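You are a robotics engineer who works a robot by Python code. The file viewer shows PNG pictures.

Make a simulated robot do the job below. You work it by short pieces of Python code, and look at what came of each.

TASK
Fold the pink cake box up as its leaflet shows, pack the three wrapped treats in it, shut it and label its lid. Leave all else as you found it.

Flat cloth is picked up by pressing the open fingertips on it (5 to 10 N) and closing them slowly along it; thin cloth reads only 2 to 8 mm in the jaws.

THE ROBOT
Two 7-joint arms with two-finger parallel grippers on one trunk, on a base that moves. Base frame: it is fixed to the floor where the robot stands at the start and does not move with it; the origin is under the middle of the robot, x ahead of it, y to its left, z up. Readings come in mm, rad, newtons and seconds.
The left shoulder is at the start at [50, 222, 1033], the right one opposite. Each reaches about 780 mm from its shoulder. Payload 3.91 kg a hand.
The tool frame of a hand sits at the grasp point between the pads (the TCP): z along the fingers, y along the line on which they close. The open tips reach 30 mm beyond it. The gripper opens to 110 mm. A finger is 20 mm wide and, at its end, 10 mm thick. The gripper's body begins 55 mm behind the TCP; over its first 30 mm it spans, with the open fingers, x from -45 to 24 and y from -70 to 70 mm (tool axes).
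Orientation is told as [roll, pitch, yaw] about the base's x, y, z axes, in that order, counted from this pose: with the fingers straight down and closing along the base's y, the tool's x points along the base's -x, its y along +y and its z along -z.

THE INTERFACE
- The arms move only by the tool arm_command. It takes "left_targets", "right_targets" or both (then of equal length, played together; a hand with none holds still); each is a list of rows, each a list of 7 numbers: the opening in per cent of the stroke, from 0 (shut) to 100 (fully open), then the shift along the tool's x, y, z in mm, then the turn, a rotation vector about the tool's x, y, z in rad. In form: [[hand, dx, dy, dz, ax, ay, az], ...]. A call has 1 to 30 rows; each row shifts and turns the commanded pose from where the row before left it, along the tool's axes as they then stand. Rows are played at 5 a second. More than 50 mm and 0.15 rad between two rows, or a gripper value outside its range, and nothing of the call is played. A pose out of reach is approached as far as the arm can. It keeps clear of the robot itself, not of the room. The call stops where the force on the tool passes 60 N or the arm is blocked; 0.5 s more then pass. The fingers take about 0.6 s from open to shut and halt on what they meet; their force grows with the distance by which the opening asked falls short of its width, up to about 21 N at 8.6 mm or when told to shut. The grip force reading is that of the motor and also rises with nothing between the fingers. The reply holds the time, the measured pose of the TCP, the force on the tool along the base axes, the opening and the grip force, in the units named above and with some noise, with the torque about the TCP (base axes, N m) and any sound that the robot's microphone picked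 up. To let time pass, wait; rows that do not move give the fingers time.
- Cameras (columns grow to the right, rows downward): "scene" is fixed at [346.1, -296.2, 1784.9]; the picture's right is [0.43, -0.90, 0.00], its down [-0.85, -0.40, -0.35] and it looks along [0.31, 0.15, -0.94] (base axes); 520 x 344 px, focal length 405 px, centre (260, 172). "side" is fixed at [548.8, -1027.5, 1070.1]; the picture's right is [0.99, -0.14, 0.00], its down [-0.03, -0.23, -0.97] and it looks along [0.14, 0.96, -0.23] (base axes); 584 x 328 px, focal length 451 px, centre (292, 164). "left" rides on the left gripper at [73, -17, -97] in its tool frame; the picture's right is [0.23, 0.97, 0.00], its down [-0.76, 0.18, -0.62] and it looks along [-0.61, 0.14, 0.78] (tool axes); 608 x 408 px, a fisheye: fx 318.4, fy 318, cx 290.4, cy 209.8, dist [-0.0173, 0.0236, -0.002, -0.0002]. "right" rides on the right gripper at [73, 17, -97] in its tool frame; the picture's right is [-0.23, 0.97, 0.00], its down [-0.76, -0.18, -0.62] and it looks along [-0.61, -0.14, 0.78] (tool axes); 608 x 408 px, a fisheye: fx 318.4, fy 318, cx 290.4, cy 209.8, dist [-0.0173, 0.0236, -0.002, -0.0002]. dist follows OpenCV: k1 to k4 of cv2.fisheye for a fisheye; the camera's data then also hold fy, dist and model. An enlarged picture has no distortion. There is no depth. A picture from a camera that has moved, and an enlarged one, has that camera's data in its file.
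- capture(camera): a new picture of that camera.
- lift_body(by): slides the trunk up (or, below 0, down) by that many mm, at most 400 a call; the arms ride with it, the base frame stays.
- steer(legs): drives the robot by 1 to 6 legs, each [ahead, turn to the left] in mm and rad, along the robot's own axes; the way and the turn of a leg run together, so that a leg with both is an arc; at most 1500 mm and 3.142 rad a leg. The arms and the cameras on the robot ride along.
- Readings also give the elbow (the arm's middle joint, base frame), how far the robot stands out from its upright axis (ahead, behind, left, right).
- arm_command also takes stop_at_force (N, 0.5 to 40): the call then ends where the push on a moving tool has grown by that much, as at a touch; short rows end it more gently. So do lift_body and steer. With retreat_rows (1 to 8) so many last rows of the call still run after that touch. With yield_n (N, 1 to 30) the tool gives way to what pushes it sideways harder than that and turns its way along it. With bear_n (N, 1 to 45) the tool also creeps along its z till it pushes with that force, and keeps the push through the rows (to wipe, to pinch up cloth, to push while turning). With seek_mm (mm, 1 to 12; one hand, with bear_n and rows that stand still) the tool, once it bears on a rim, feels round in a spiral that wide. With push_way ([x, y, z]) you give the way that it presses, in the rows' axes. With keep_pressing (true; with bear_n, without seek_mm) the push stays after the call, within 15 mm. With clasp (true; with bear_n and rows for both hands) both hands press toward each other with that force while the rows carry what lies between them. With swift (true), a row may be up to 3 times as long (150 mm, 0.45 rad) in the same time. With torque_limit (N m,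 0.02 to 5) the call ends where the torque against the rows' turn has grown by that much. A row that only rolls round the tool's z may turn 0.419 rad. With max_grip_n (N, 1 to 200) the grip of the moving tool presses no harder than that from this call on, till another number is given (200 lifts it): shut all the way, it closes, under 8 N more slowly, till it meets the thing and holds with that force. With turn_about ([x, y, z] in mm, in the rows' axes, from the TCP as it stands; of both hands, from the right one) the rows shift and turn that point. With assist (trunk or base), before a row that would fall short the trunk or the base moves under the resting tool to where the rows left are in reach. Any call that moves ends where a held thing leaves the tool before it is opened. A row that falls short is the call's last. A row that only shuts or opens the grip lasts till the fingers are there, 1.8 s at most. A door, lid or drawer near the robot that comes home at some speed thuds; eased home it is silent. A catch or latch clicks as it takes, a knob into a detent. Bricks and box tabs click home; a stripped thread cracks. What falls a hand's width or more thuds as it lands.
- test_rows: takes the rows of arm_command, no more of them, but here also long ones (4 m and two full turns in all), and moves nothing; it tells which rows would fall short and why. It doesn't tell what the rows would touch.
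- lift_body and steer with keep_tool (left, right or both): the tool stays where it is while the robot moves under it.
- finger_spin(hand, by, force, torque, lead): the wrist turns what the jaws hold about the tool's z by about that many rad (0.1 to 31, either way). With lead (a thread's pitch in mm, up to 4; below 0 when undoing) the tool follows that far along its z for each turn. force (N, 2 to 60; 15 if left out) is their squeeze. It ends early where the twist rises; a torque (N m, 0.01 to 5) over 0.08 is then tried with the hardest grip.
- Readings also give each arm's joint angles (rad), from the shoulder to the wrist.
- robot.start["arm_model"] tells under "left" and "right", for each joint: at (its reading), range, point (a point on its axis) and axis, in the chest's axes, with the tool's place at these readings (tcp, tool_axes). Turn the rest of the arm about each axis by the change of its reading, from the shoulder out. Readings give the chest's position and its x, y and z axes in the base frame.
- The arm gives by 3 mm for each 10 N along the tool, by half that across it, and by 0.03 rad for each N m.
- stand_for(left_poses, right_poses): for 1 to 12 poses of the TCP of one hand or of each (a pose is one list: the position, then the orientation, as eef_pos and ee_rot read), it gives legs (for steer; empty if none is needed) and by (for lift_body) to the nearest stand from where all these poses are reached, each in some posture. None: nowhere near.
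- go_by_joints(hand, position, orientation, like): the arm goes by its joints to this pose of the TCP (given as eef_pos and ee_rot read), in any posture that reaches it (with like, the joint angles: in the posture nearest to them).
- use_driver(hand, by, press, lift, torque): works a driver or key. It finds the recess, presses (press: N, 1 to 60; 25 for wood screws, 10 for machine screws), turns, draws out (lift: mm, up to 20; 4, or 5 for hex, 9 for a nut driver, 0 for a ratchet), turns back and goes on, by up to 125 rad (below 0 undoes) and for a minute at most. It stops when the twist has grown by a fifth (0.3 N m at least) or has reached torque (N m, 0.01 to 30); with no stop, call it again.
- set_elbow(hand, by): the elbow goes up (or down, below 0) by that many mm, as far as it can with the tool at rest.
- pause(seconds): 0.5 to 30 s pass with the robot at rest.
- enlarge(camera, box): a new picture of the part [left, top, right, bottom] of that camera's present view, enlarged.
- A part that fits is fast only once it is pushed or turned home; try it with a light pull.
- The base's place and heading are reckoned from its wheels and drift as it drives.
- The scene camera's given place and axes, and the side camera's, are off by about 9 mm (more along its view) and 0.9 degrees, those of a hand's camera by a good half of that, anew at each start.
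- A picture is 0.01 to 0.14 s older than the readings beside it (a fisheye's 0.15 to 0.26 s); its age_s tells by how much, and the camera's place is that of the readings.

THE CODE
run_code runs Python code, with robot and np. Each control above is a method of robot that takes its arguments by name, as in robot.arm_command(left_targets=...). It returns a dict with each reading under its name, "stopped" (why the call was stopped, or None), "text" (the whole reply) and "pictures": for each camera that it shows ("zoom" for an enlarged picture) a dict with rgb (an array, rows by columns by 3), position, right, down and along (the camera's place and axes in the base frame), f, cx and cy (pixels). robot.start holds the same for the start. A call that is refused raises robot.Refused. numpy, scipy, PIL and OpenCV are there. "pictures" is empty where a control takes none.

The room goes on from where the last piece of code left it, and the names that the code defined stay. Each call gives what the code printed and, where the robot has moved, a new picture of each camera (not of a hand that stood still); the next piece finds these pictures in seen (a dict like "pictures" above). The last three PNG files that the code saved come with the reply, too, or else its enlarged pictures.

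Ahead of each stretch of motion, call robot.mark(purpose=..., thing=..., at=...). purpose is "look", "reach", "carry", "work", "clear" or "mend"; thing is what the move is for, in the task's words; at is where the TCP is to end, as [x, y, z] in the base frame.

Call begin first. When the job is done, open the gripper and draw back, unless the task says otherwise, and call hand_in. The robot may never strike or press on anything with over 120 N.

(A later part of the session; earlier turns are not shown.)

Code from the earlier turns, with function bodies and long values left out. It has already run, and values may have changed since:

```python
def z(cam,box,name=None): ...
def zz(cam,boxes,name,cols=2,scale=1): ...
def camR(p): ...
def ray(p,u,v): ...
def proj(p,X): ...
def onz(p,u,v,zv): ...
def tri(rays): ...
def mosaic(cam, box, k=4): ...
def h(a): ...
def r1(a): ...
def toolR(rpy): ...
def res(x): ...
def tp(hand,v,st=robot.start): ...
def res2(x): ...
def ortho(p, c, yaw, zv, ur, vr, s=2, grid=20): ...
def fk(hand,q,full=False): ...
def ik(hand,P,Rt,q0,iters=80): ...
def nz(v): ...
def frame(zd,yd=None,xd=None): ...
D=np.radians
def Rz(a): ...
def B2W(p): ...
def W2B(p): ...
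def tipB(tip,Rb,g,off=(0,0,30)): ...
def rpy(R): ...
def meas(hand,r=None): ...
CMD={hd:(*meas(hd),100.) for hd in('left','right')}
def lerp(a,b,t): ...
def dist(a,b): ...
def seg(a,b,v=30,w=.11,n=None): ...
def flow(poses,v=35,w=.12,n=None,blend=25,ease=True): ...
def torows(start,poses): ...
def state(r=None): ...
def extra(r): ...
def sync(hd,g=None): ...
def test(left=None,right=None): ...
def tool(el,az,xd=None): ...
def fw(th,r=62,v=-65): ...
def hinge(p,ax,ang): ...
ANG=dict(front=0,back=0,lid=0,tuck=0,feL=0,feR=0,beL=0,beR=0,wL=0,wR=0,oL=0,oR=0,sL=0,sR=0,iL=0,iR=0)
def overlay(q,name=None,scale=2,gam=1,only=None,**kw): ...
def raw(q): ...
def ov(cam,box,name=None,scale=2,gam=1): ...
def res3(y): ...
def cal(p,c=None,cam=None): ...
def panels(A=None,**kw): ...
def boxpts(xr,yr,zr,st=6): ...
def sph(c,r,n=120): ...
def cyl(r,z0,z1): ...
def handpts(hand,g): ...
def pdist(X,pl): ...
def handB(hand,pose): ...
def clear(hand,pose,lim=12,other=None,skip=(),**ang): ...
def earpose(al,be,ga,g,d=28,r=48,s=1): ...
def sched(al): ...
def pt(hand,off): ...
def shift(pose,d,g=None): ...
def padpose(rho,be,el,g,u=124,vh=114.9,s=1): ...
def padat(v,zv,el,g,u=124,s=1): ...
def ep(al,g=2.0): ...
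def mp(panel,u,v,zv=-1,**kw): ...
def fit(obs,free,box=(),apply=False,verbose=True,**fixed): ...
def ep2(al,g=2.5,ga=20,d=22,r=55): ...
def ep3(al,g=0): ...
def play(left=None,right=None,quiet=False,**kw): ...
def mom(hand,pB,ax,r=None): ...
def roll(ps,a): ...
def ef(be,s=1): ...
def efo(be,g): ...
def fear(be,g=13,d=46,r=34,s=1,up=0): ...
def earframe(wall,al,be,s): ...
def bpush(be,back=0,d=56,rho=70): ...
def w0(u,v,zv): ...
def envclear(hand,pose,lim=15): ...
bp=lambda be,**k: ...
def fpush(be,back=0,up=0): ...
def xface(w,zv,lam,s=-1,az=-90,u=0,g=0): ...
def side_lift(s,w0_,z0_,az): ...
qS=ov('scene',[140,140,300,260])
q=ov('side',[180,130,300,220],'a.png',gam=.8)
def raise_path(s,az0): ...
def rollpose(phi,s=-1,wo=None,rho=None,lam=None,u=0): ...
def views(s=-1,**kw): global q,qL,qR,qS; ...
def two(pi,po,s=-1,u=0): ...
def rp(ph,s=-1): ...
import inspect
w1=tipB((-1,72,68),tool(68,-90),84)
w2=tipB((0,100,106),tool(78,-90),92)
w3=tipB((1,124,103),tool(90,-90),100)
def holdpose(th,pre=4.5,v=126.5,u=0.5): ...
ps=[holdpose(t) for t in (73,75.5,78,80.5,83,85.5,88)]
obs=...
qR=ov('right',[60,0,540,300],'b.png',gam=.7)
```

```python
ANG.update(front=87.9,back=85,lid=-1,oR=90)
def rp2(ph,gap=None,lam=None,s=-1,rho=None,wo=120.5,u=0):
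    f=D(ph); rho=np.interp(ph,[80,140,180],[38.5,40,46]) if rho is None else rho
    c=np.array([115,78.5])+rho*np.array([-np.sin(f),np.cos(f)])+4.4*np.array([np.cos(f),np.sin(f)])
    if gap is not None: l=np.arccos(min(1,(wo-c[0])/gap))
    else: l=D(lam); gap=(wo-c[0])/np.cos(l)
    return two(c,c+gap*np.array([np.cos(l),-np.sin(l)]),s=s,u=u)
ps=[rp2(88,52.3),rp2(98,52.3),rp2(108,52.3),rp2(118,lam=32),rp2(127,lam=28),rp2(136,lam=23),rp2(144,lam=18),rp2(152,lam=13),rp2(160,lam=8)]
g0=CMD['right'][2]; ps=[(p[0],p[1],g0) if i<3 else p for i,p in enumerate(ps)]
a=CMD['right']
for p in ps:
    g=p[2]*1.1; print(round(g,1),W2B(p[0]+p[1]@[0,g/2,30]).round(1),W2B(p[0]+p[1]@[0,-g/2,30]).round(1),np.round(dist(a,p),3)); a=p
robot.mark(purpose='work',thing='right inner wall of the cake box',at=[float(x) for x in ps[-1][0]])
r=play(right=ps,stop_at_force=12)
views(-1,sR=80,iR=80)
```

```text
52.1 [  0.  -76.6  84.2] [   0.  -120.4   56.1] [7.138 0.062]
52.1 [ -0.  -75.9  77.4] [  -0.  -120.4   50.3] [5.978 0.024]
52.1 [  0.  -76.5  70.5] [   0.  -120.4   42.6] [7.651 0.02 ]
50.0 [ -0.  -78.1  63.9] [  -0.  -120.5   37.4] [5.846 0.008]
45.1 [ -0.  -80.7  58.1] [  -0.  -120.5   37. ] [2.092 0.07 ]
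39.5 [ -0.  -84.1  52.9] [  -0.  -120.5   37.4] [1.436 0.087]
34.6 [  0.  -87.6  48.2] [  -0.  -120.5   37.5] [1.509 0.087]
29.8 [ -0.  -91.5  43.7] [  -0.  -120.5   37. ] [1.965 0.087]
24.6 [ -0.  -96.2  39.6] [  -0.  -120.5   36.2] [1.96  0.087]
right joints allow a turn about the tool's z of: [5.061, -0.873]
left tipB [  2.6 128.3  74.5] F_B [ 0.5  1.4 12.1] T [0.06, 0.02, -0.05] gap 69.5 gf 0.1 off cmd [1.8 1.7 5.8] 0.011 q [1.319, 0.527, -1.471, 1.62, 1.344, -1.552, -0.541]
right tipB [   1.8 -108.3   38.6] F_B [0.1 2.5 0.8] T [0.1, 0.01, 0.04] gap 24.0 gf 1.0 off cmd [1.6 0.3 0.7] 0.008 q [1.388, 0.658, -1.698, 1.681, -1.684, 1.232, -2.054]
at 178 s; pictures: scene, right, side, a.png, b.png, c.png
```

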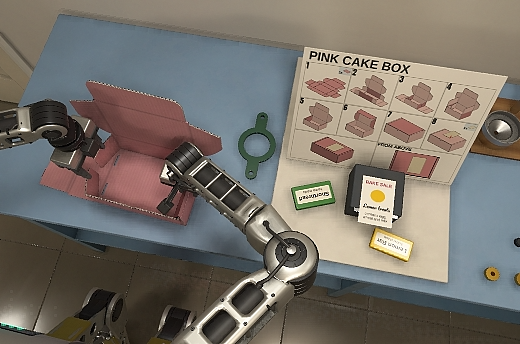

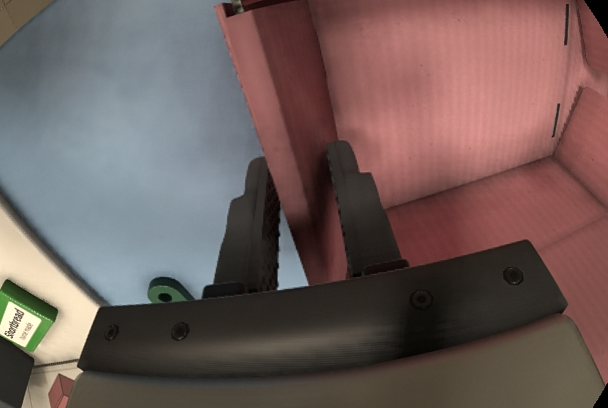

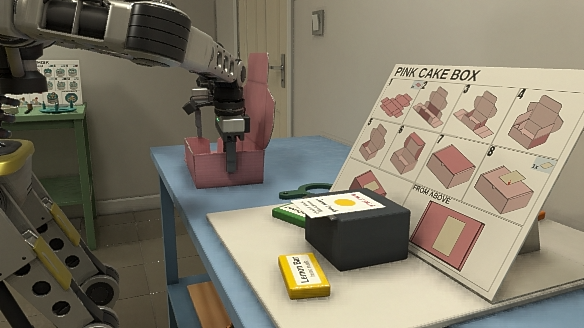

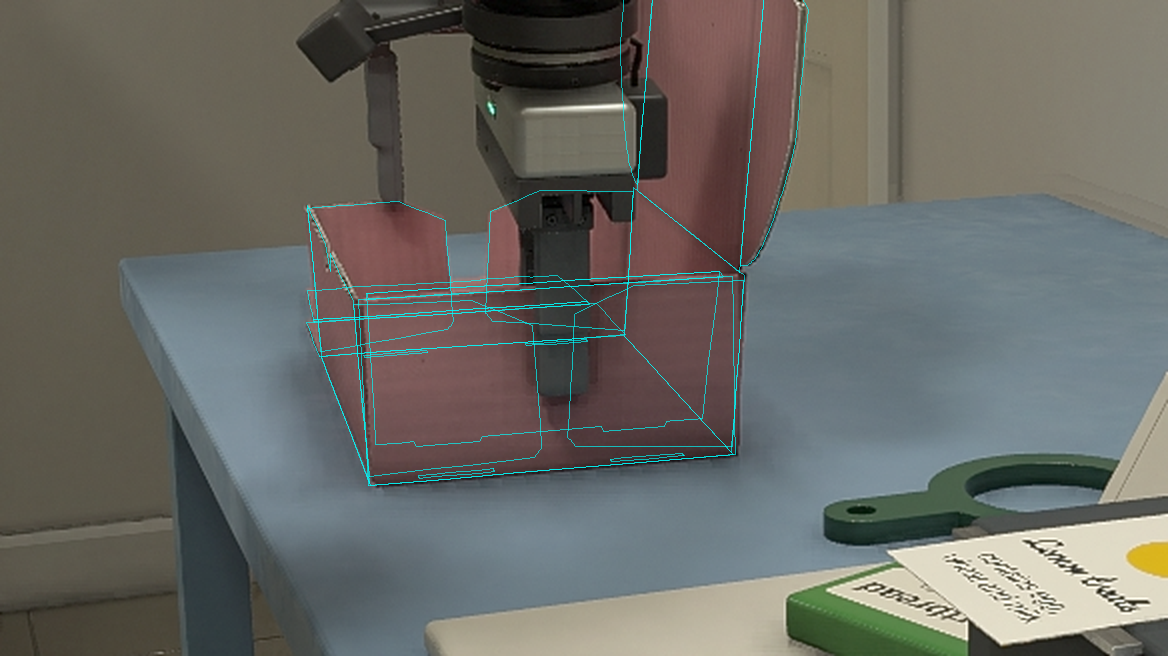

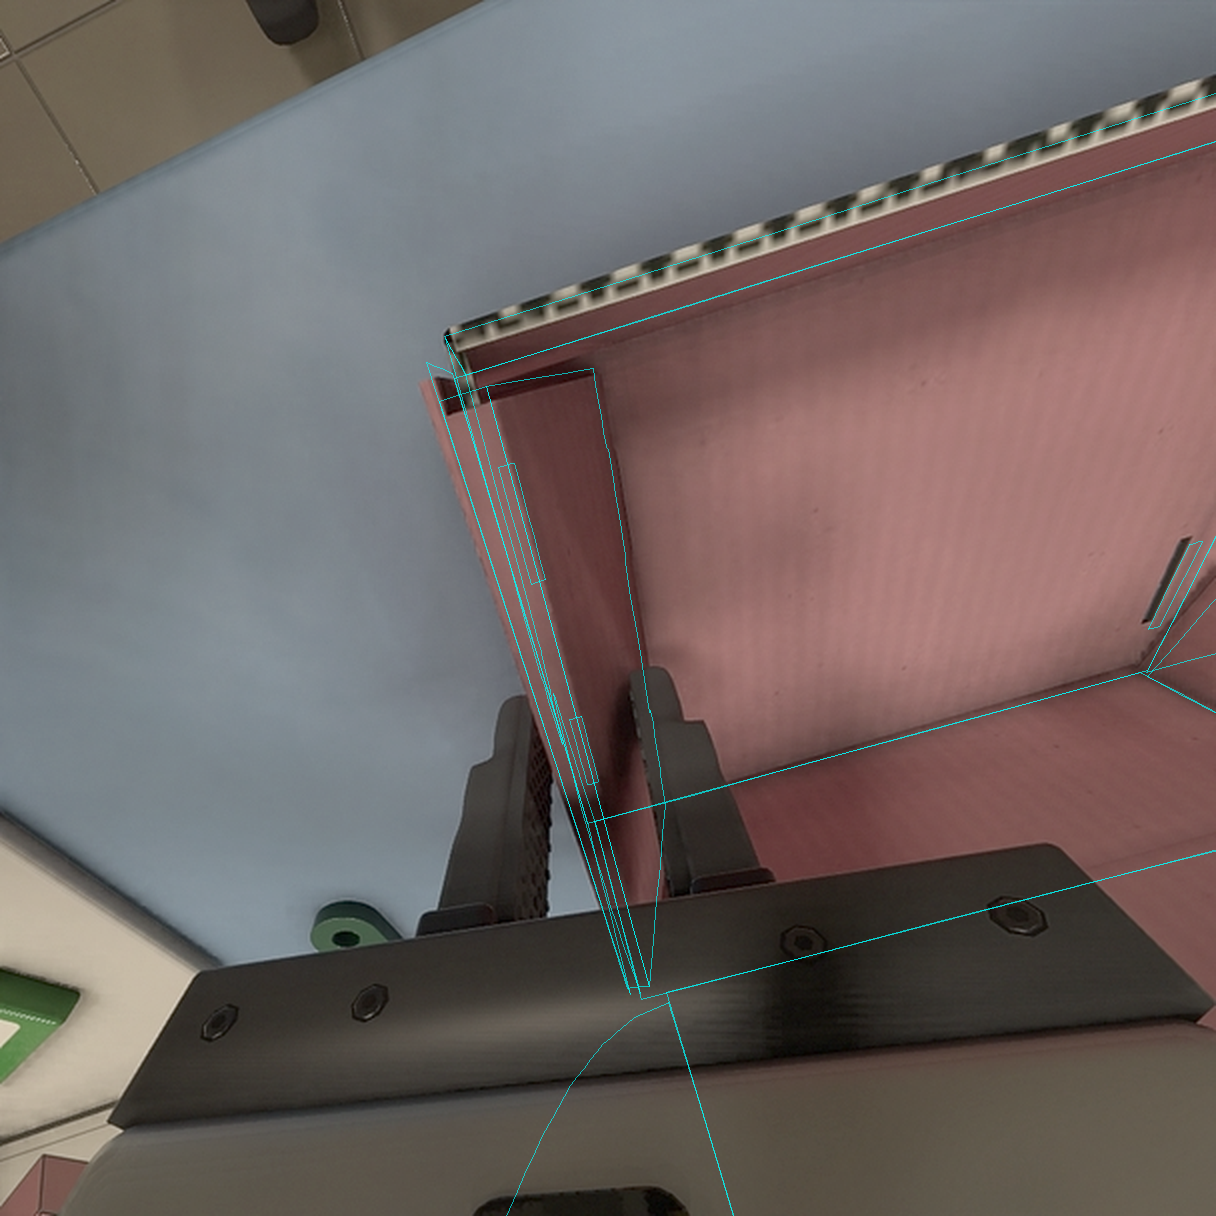

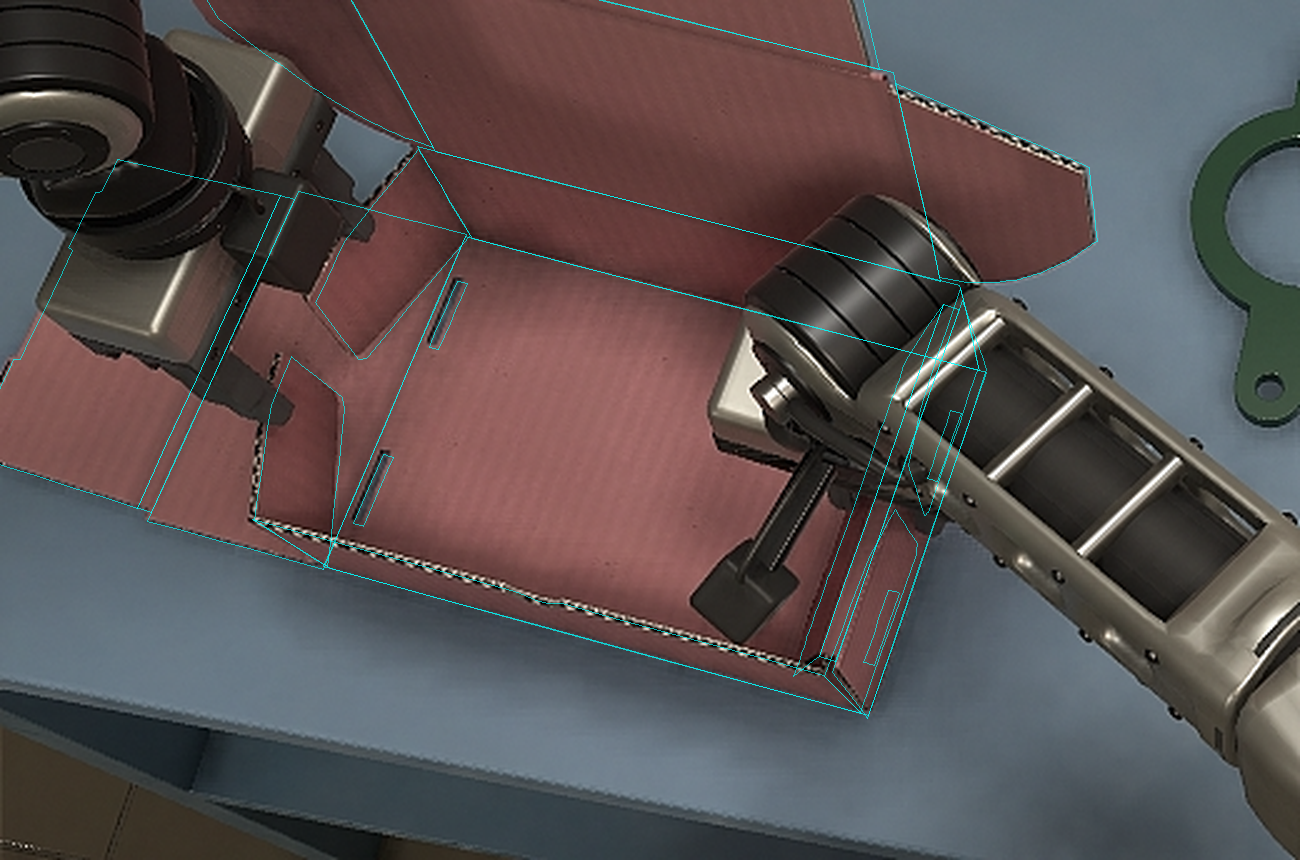

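```python
ps=[rp2(166,lam=5,wo=120.3),rp2(172,lam=2,wo=120),rp2(177,lam=0,wo=119.8)]
e=tipB((0,-115.3,32),tool(90,0),7)
ps+=[e,(e[0],e[1],0),(e[0],e[1],0),(e[0],e[1],0)]
for p in ps:
    g=p[2]*1.1; print(round(g,1),W2B(p[0]+p[1]@[0,g/2,30]).round(1),W2B(p[0]+p[1]@[0,-g/2,30]).round(1))
r=play(right=ps,stop_at_force=15)
print(r['text'])
views(-1,sR=90,iR=90)
```

```text
20.3 [  -0.  -100.1   37. ] [  -0.  -120.3   35.2]
15.6 [   0.  -104.4   34.7] [   0.  -120.    34.2]
11.6 [   0.  -108.2   33.2] [   0.  -119.8   33.2]
7.7 [   0.  -111.5   32. ] [   0.  -119.2   32. ]
0.0 [   0.  -115.3   32. ] [   0.  -115.3   32. ]
0.0 [   0.  -115.3   32. ] [   0.  -115.3   32. ]
0.0 [   0.  -115.3   32. ] [   0.  -115.3   32. ]
left_mean force: [1.31, 0.9, 12.03] | right_mean force: [-2.18, 7.9, 13.38] | right joints allow a turn about the tool's z of: [5.061, -0.873]
left tipB [  2.5 128.4  74.5] F_B [ 2.4  0.9 12.6] T [0.04, 0.05, -0.03] gap 69.6 gf 0.1 off cmd [1.7 1.9 5.8] 0.01 q [1.318, 0.527, -1.471, 1.618, 1.344, -1.552, -0.543]
right tipB [   1.4 -109.    37.4] F_B [-0.5  7.8 14.2] T [0.7, 0.25, 0.15] gap 20.6 gf 20.7 off cmd [1.1 5.7 5.4] 0.025 q [1.415, 0.592, -1.731, 1.662, -1.723, 1.314, -1.995]
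t: 179.9
left_eef_pos: [521.0, 213.9, 886.3]
left_ee_rot: [0.009, 0.002, -1.416]
left_contact_force: [2.2, 1.3, 12.6]
left_mean force: [1.31, 0.9, 12.03]
left_ft_torque: [0.04, 0.05, -0.03]
left_finger_gap: 69.6
left_grasp_force: 0.1
left_joint angles: [1.318, 0.527, -1.471, 1.618, 1.344, -1.552, -0.543]
left_elbow: [320.6, 418.6, 1084.7]
right_eef_pos: [557.5, -21.3, 849.2]
right_ee_rot: [0.023, -0.009, 0.16]
right_contact_force: [-1.7, 7.6, 14.2]
right_mean force: [-2.18, 7.9, 13.38]
right_ft_torque: [0.7, 0.25, 0.15]
right_finger_gap: 20.6
right_grasp_force: 20.7
right_joint angles: [1.415, 0.592, -1.731, 1.662, -1.723, 1.314, -1.995]
right_elbow: [465.3, -289.8, 1109.4]
right joints allow a turn about the tool's z of: [5.061, -0.873]
trunk travel left (down, up): [-392.0, 91.0]
robot x, y, heading: [93.7, 10.8, 0.213]
stands out: [519.0, 293.0, 418.0, 436.0]
chest position: [89.9, 10.0, 1150.0]
chest axes: [[0.9781, 0.2082, 0.0018], [-0.2082, 0.9781, -0.0008], [-0.0019, 0.0004, 1.0]]
at 180 s; pictures: scene, right, side, a.png, b.png, c.png
```

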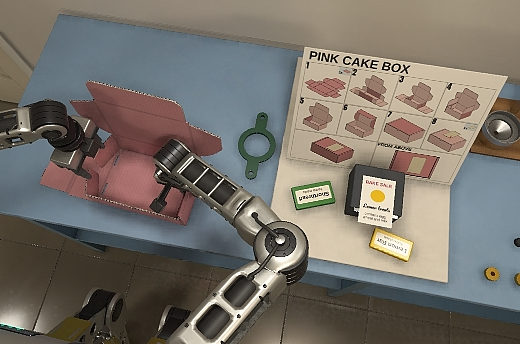

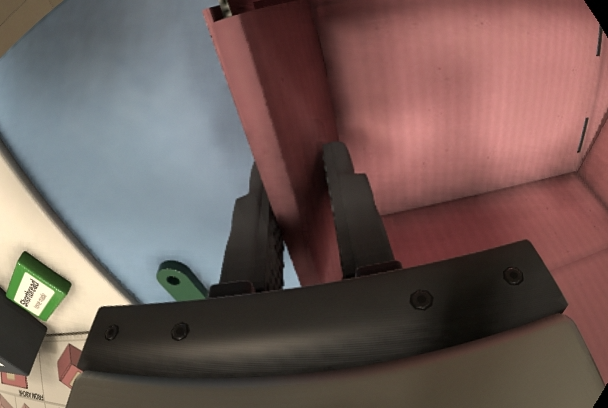

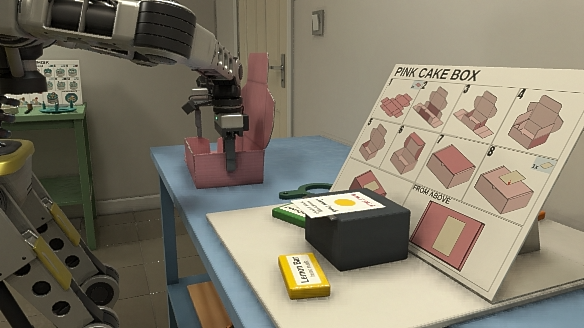

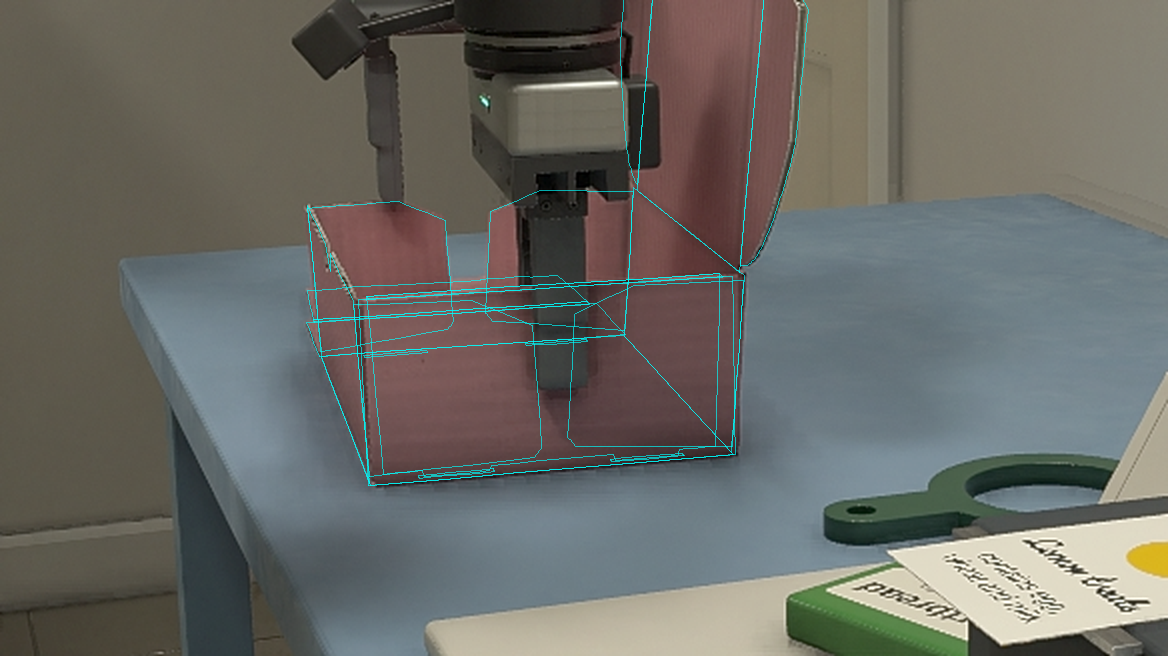

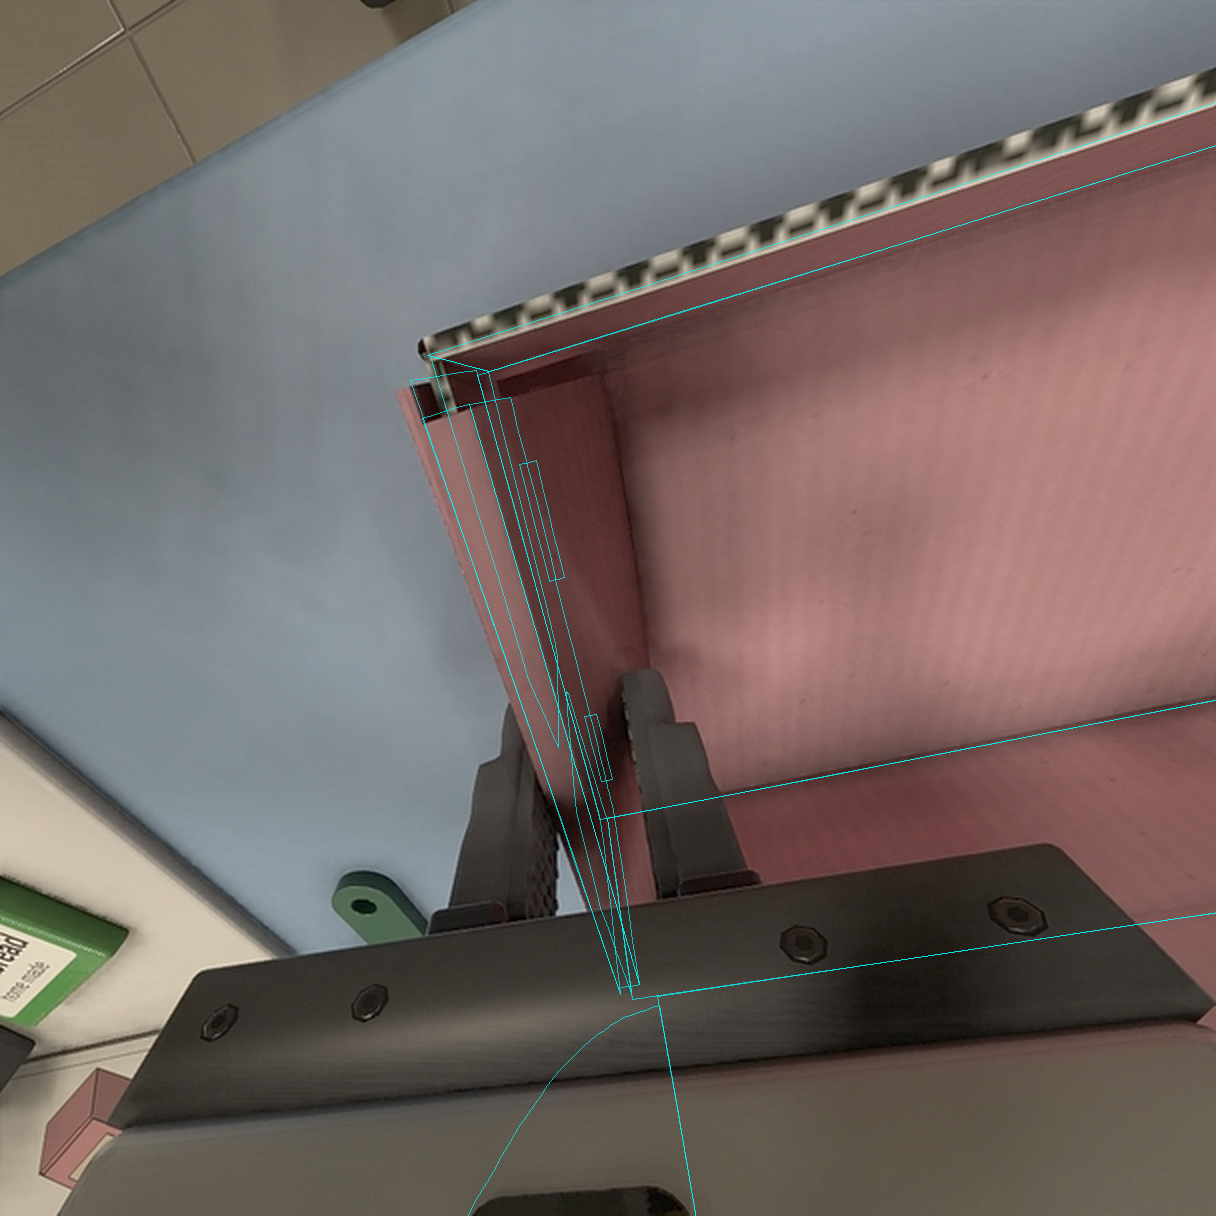

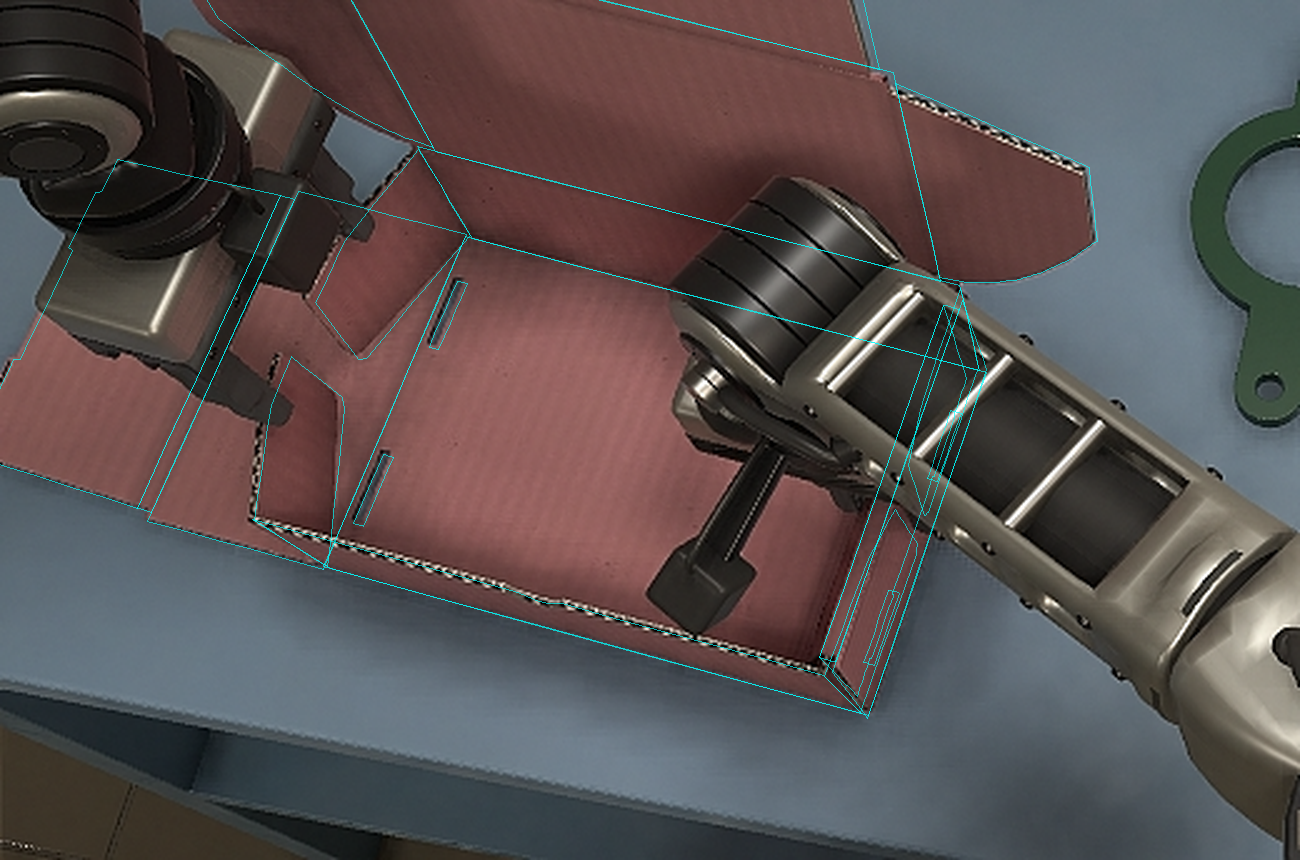

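```python
for px in ((607,372),(622,480),(634,560),(648,662),(500,395),(470,405),(418,425),(398,392)):
    print(px,[W2B(onz(qR,(px[0]/2-.5,px[1]/2-.5),781.8+h)).round(1).tolist() for h in (0,3,78)])
q1=ov('right',[190,0,350,110],'a.png',gam=.6)
q2=ov('right',[270,70,390,190],'b.png',gam=.55)
q3=ov('scene',[160,180,210,235],'c.png',gam=.6)
```

```text
Traceback (most recent call last):
  File "code81", line 2, in <module>
    print(px,[W2B(onz(qR,(px[0]/2-.5,px[1]/2-.5),781.8+h)).round(1).tolist() for h in (0,3,78)])
                  ~~~^^^^^^^^^^^^^^^^^^^^^^^^^^^^^^^^^^^^
TypeError: onz() missing 1 required positional argument: 'zv'
at 180 s; pictures: none, as the robot has not moved
```

```python
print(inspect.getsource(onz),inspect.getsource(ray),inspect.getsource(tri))
def atz(q,px,sc,h): return W2B(onz(q,px[0]/sc-.5,px[1]/sc-.5,781.8+h))
for px in ((607,372),(622,480),(634,560),(648,662),(500,395),(470,405),(418,425),(398,392)):
    print(px,[atz(qR,px,2,h).round(1).tolist() for h in (0,3,78)])
q1=ov('right',[190,0,350,110],'a.png',gam=.6)
q2=ov('right',[270,70,390,190],'b.png',gam=.55)
q3=ov('scene',[160,180,210,235],'c.png',gam=.6)
```

```text
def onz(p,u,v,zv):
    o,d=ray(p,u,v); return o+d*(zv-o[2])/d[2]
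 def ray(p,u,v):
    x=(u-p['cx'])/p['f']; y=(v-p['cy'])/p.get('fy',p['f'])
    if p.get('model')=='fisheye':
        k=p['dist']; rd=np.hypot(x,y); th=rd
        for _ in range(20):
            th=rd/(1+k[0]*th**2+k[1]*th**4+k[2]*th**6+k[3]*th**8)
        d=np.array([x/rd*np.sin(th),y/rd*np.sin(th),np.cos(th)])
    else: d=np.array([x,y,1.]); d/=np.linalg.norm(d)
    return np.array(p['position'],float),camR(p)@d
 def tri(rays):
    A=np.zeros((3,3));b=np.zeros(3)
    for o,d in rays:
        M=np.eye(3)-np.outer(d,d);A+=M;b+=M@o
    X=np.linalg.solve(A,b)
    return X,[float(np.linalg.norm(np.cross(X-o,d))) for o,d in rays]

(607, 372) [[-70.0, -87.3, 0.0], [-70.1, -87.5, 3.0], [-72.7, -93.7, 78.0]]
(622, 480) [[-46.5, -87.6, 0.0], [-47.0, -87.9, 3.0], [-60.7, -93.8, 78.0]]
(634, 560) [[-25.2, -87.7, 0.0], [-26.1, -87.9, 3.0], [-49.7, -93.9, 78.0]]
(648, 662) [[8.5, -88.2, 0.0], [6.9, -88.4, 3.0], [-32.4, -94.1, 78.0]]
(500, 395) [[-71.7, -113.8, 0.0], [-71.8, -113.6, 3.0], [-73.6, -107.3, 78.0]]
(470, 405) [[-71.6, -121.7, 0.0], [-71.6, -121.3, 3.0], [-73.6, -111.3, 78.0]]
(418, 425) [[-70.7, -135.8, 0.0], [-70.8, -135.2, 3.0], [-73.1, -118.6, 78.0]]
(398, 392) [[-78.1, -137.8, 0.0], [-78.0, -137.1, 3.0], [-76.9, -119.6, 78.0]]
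at 180 s; pictures: a.png, b.png, c.png
```

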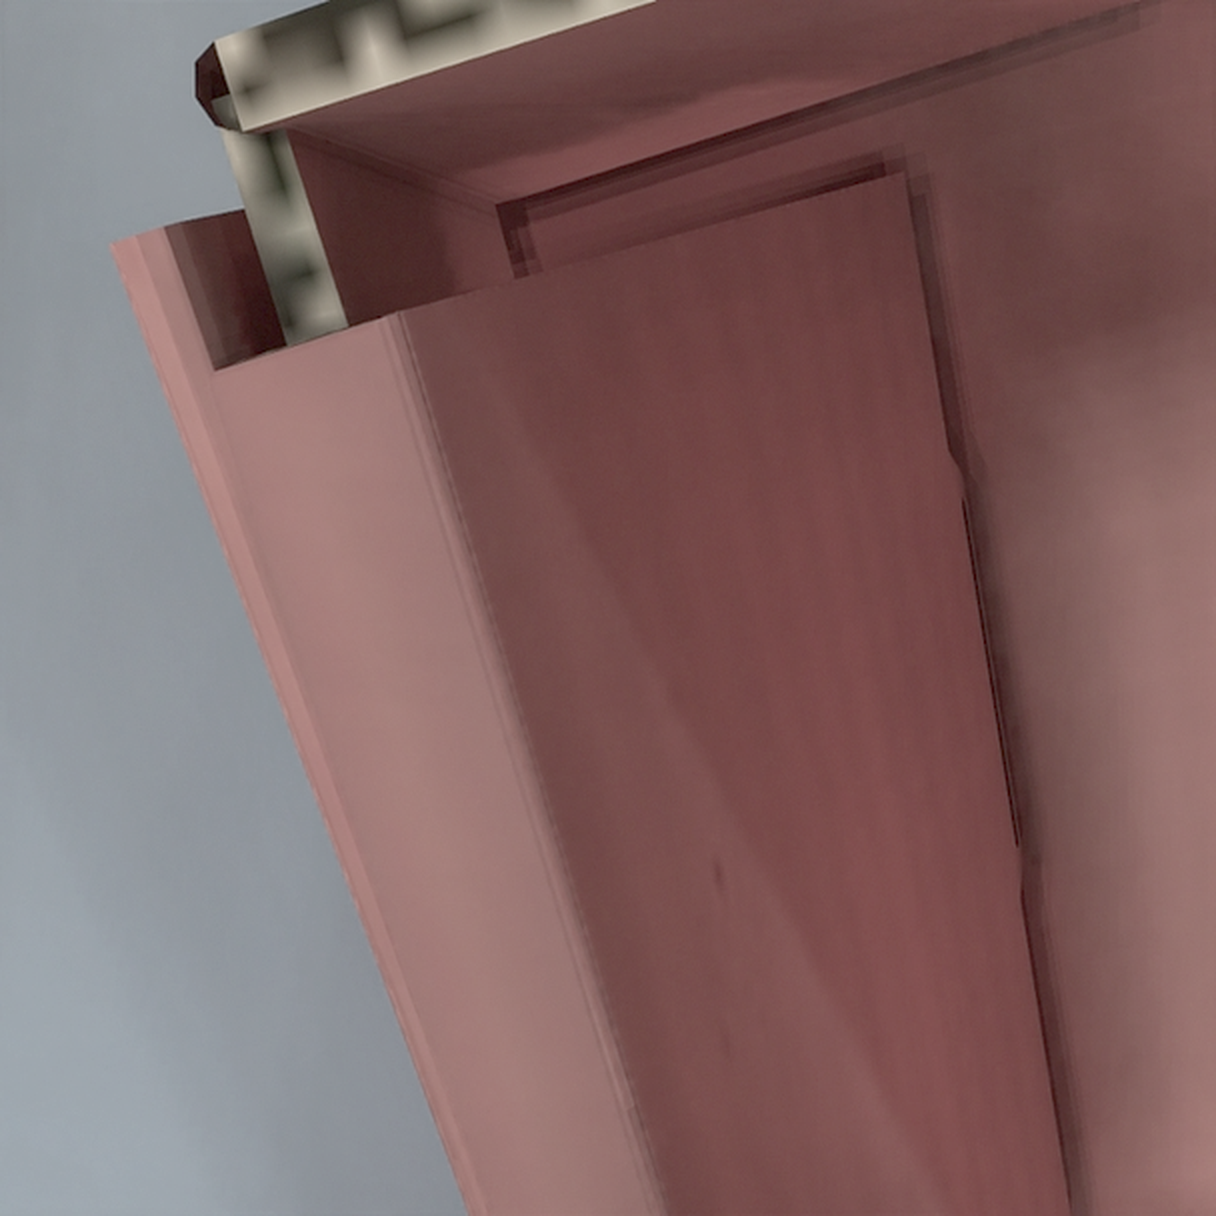

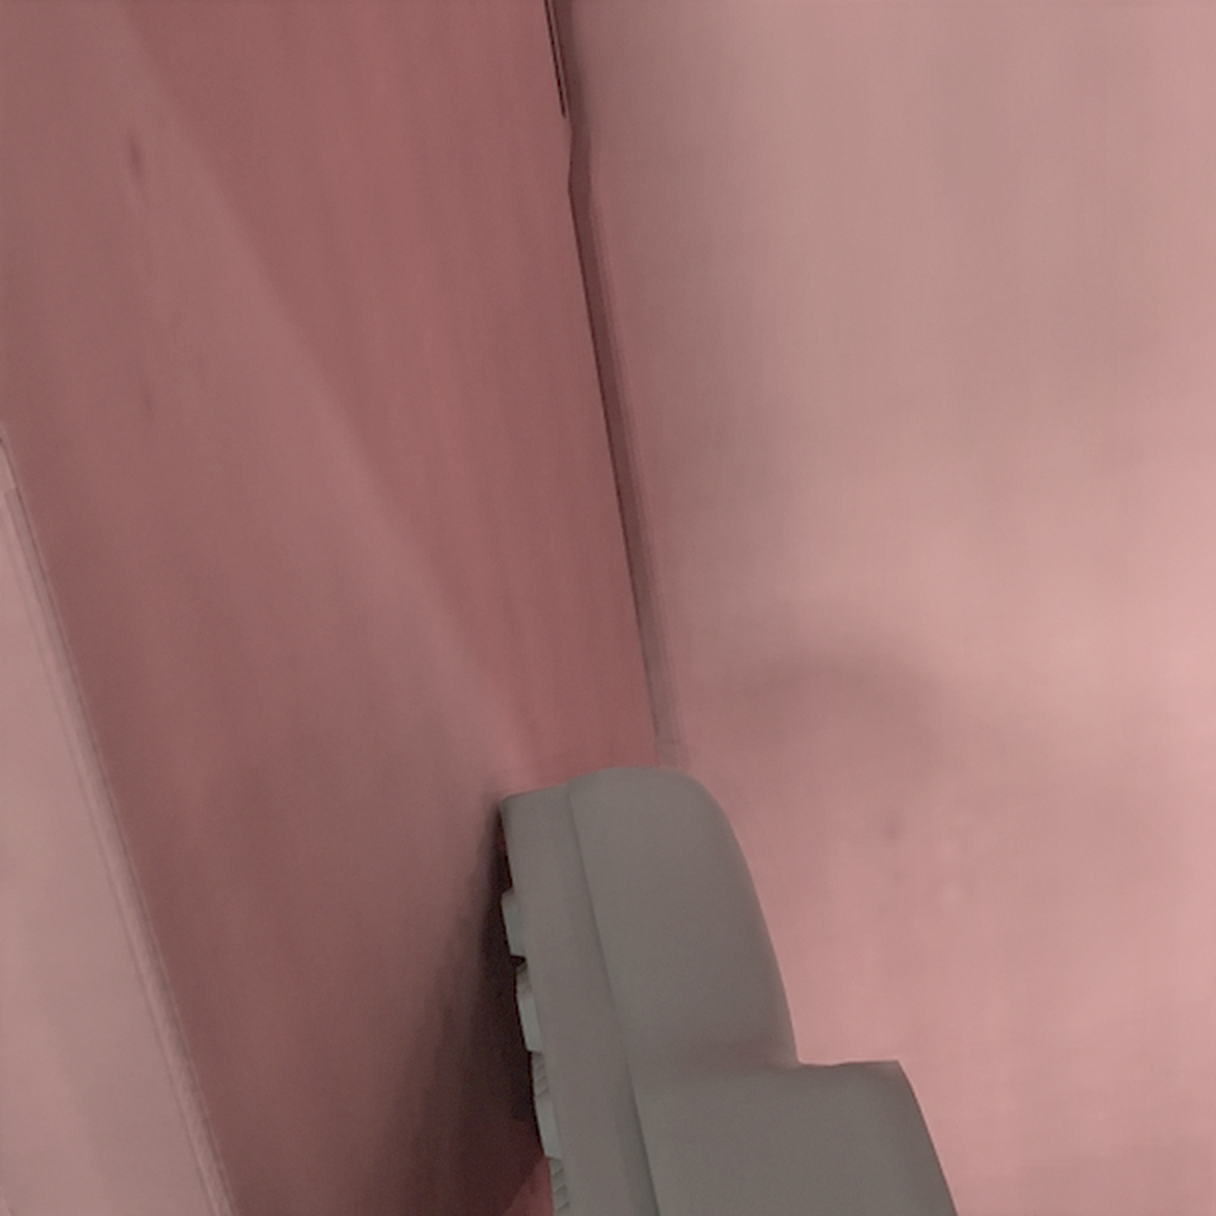

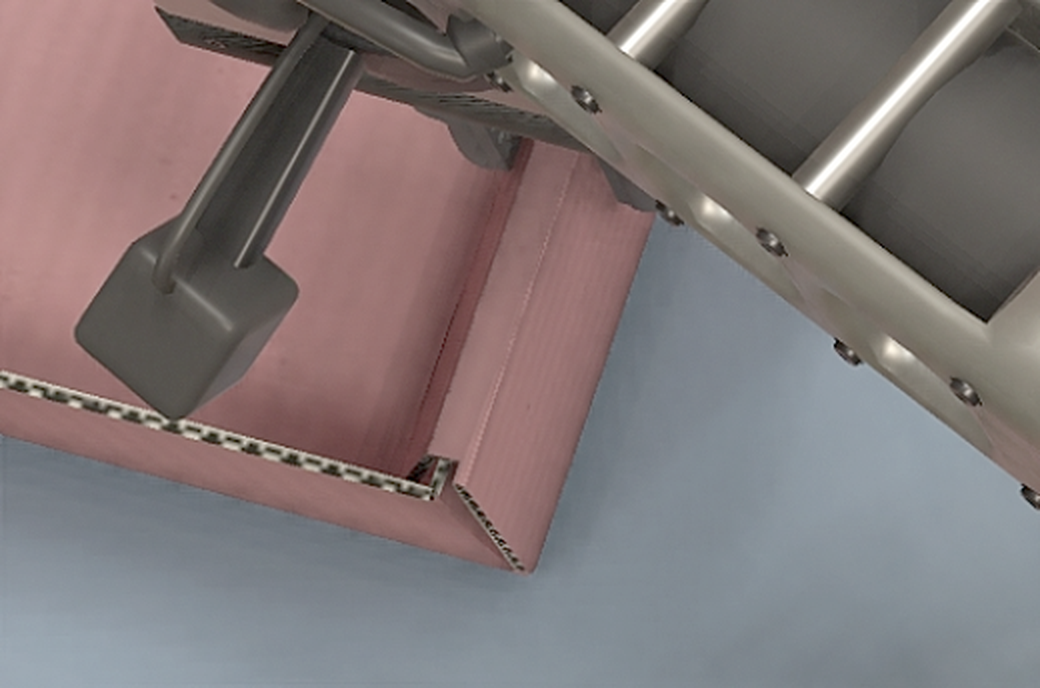

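```python
def rock(lam,wi,s=-1,L=38,wo=119.7,zt=78.,u=0):
    "outer pad on the outer wall's top edge, inner tip at w=wi, hand leaning in by lam"
    l=D(lam); po=np.array([wo+L*np.sin(l),zt-L*np.cos(l)]); gap=(po[0]-wi)/np.cos(l)
    return two(po-gap*np.array([np.cos(l),np.sin(l)]),po,s=s,u=u)
A=rock(8,96)
ps=[lerp(CMD['right'],A,.6),A,A]; ps[0]=(ps[0][0],ps[0][1],22)
ps+=[rock(5.5,100),rock(3,104),rock(1,108),rock(0,112)]
e=tipB((0,-115.3,40.5),tool(90,0),0)
ps+=[e,e,e]
for p in ps:
    g=p[2]*1.1; print(round(g,1),W2B(p[0]+p[1]@[0,g/2,30]).round(1),W2B(p[0]+p[1]@[0,-g/2,30]).round(1))
robot.mark(purpose='work',thing='right inner wall of the cake box',at=[float(x) for x in e[0]])
r=play(right=ps)
views(-1,sR=90,iR=90)
```

```text
24.2 [   0.  -100.4   34.7] [   0.  -124.5   36.7]
29.3 [ -0.  -96.   36.3] [  -0.  -125.    40.4]
29.3 [ -0.  -96.   36.3] [  -0.  -125.    40.4]
23.5 [   0.  -100.    37.9] [   0.  -123.3   40.2]
17.7 [   0.  -104.    39.1] [  -0.  -121.7   40.1]
12.4 [  -0.  -108.    39.8] [  -0.  -120.4   40. ]
7.7 [  -0. -112.   40.] [  -0.  -119.7   40. ]
0.0 [   0.  -115.3   40.5] [   0.  -115.3   40.5]
0.0 [   0.  -115.3   40.5] [   0.  -115.3   40.5]
0.0 [   0.  -115.3   40.5] [   0.  -115.3   40.5]
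left_mean force: [-0.16, 0.59, 11.94] | right_mean force: [-0.45, 1.49, 1.25] | right joints allow a turn about the tool's z of: [5.061, -0.873]
left tipB [  2.5 127.9  74.2] F_B [-0.7  1.2 12. ] T [0.07, 0.05, -0.01] gap 69.6 gf 0.0 off cmd [1.7 1.3 5.5] 0.011 q [1.318, 0.527, -1.471, 1.62, 1.344, -1.552, -0.541]
right tipB [   1.7 -115.2   37.7] F_B [-0.2  2.4  0.9] T [0.44, -0.01, 0.23] gap 10.9 gf 19.0 off cmd [ 1.5  0.  -2.8] 0.007 q [1.419, 0.592, -1.733, 1.66, -1.726, 1.333, -1.997]
at 183 s; pictures: scene, right, side, a.png, b.png, c.png
```

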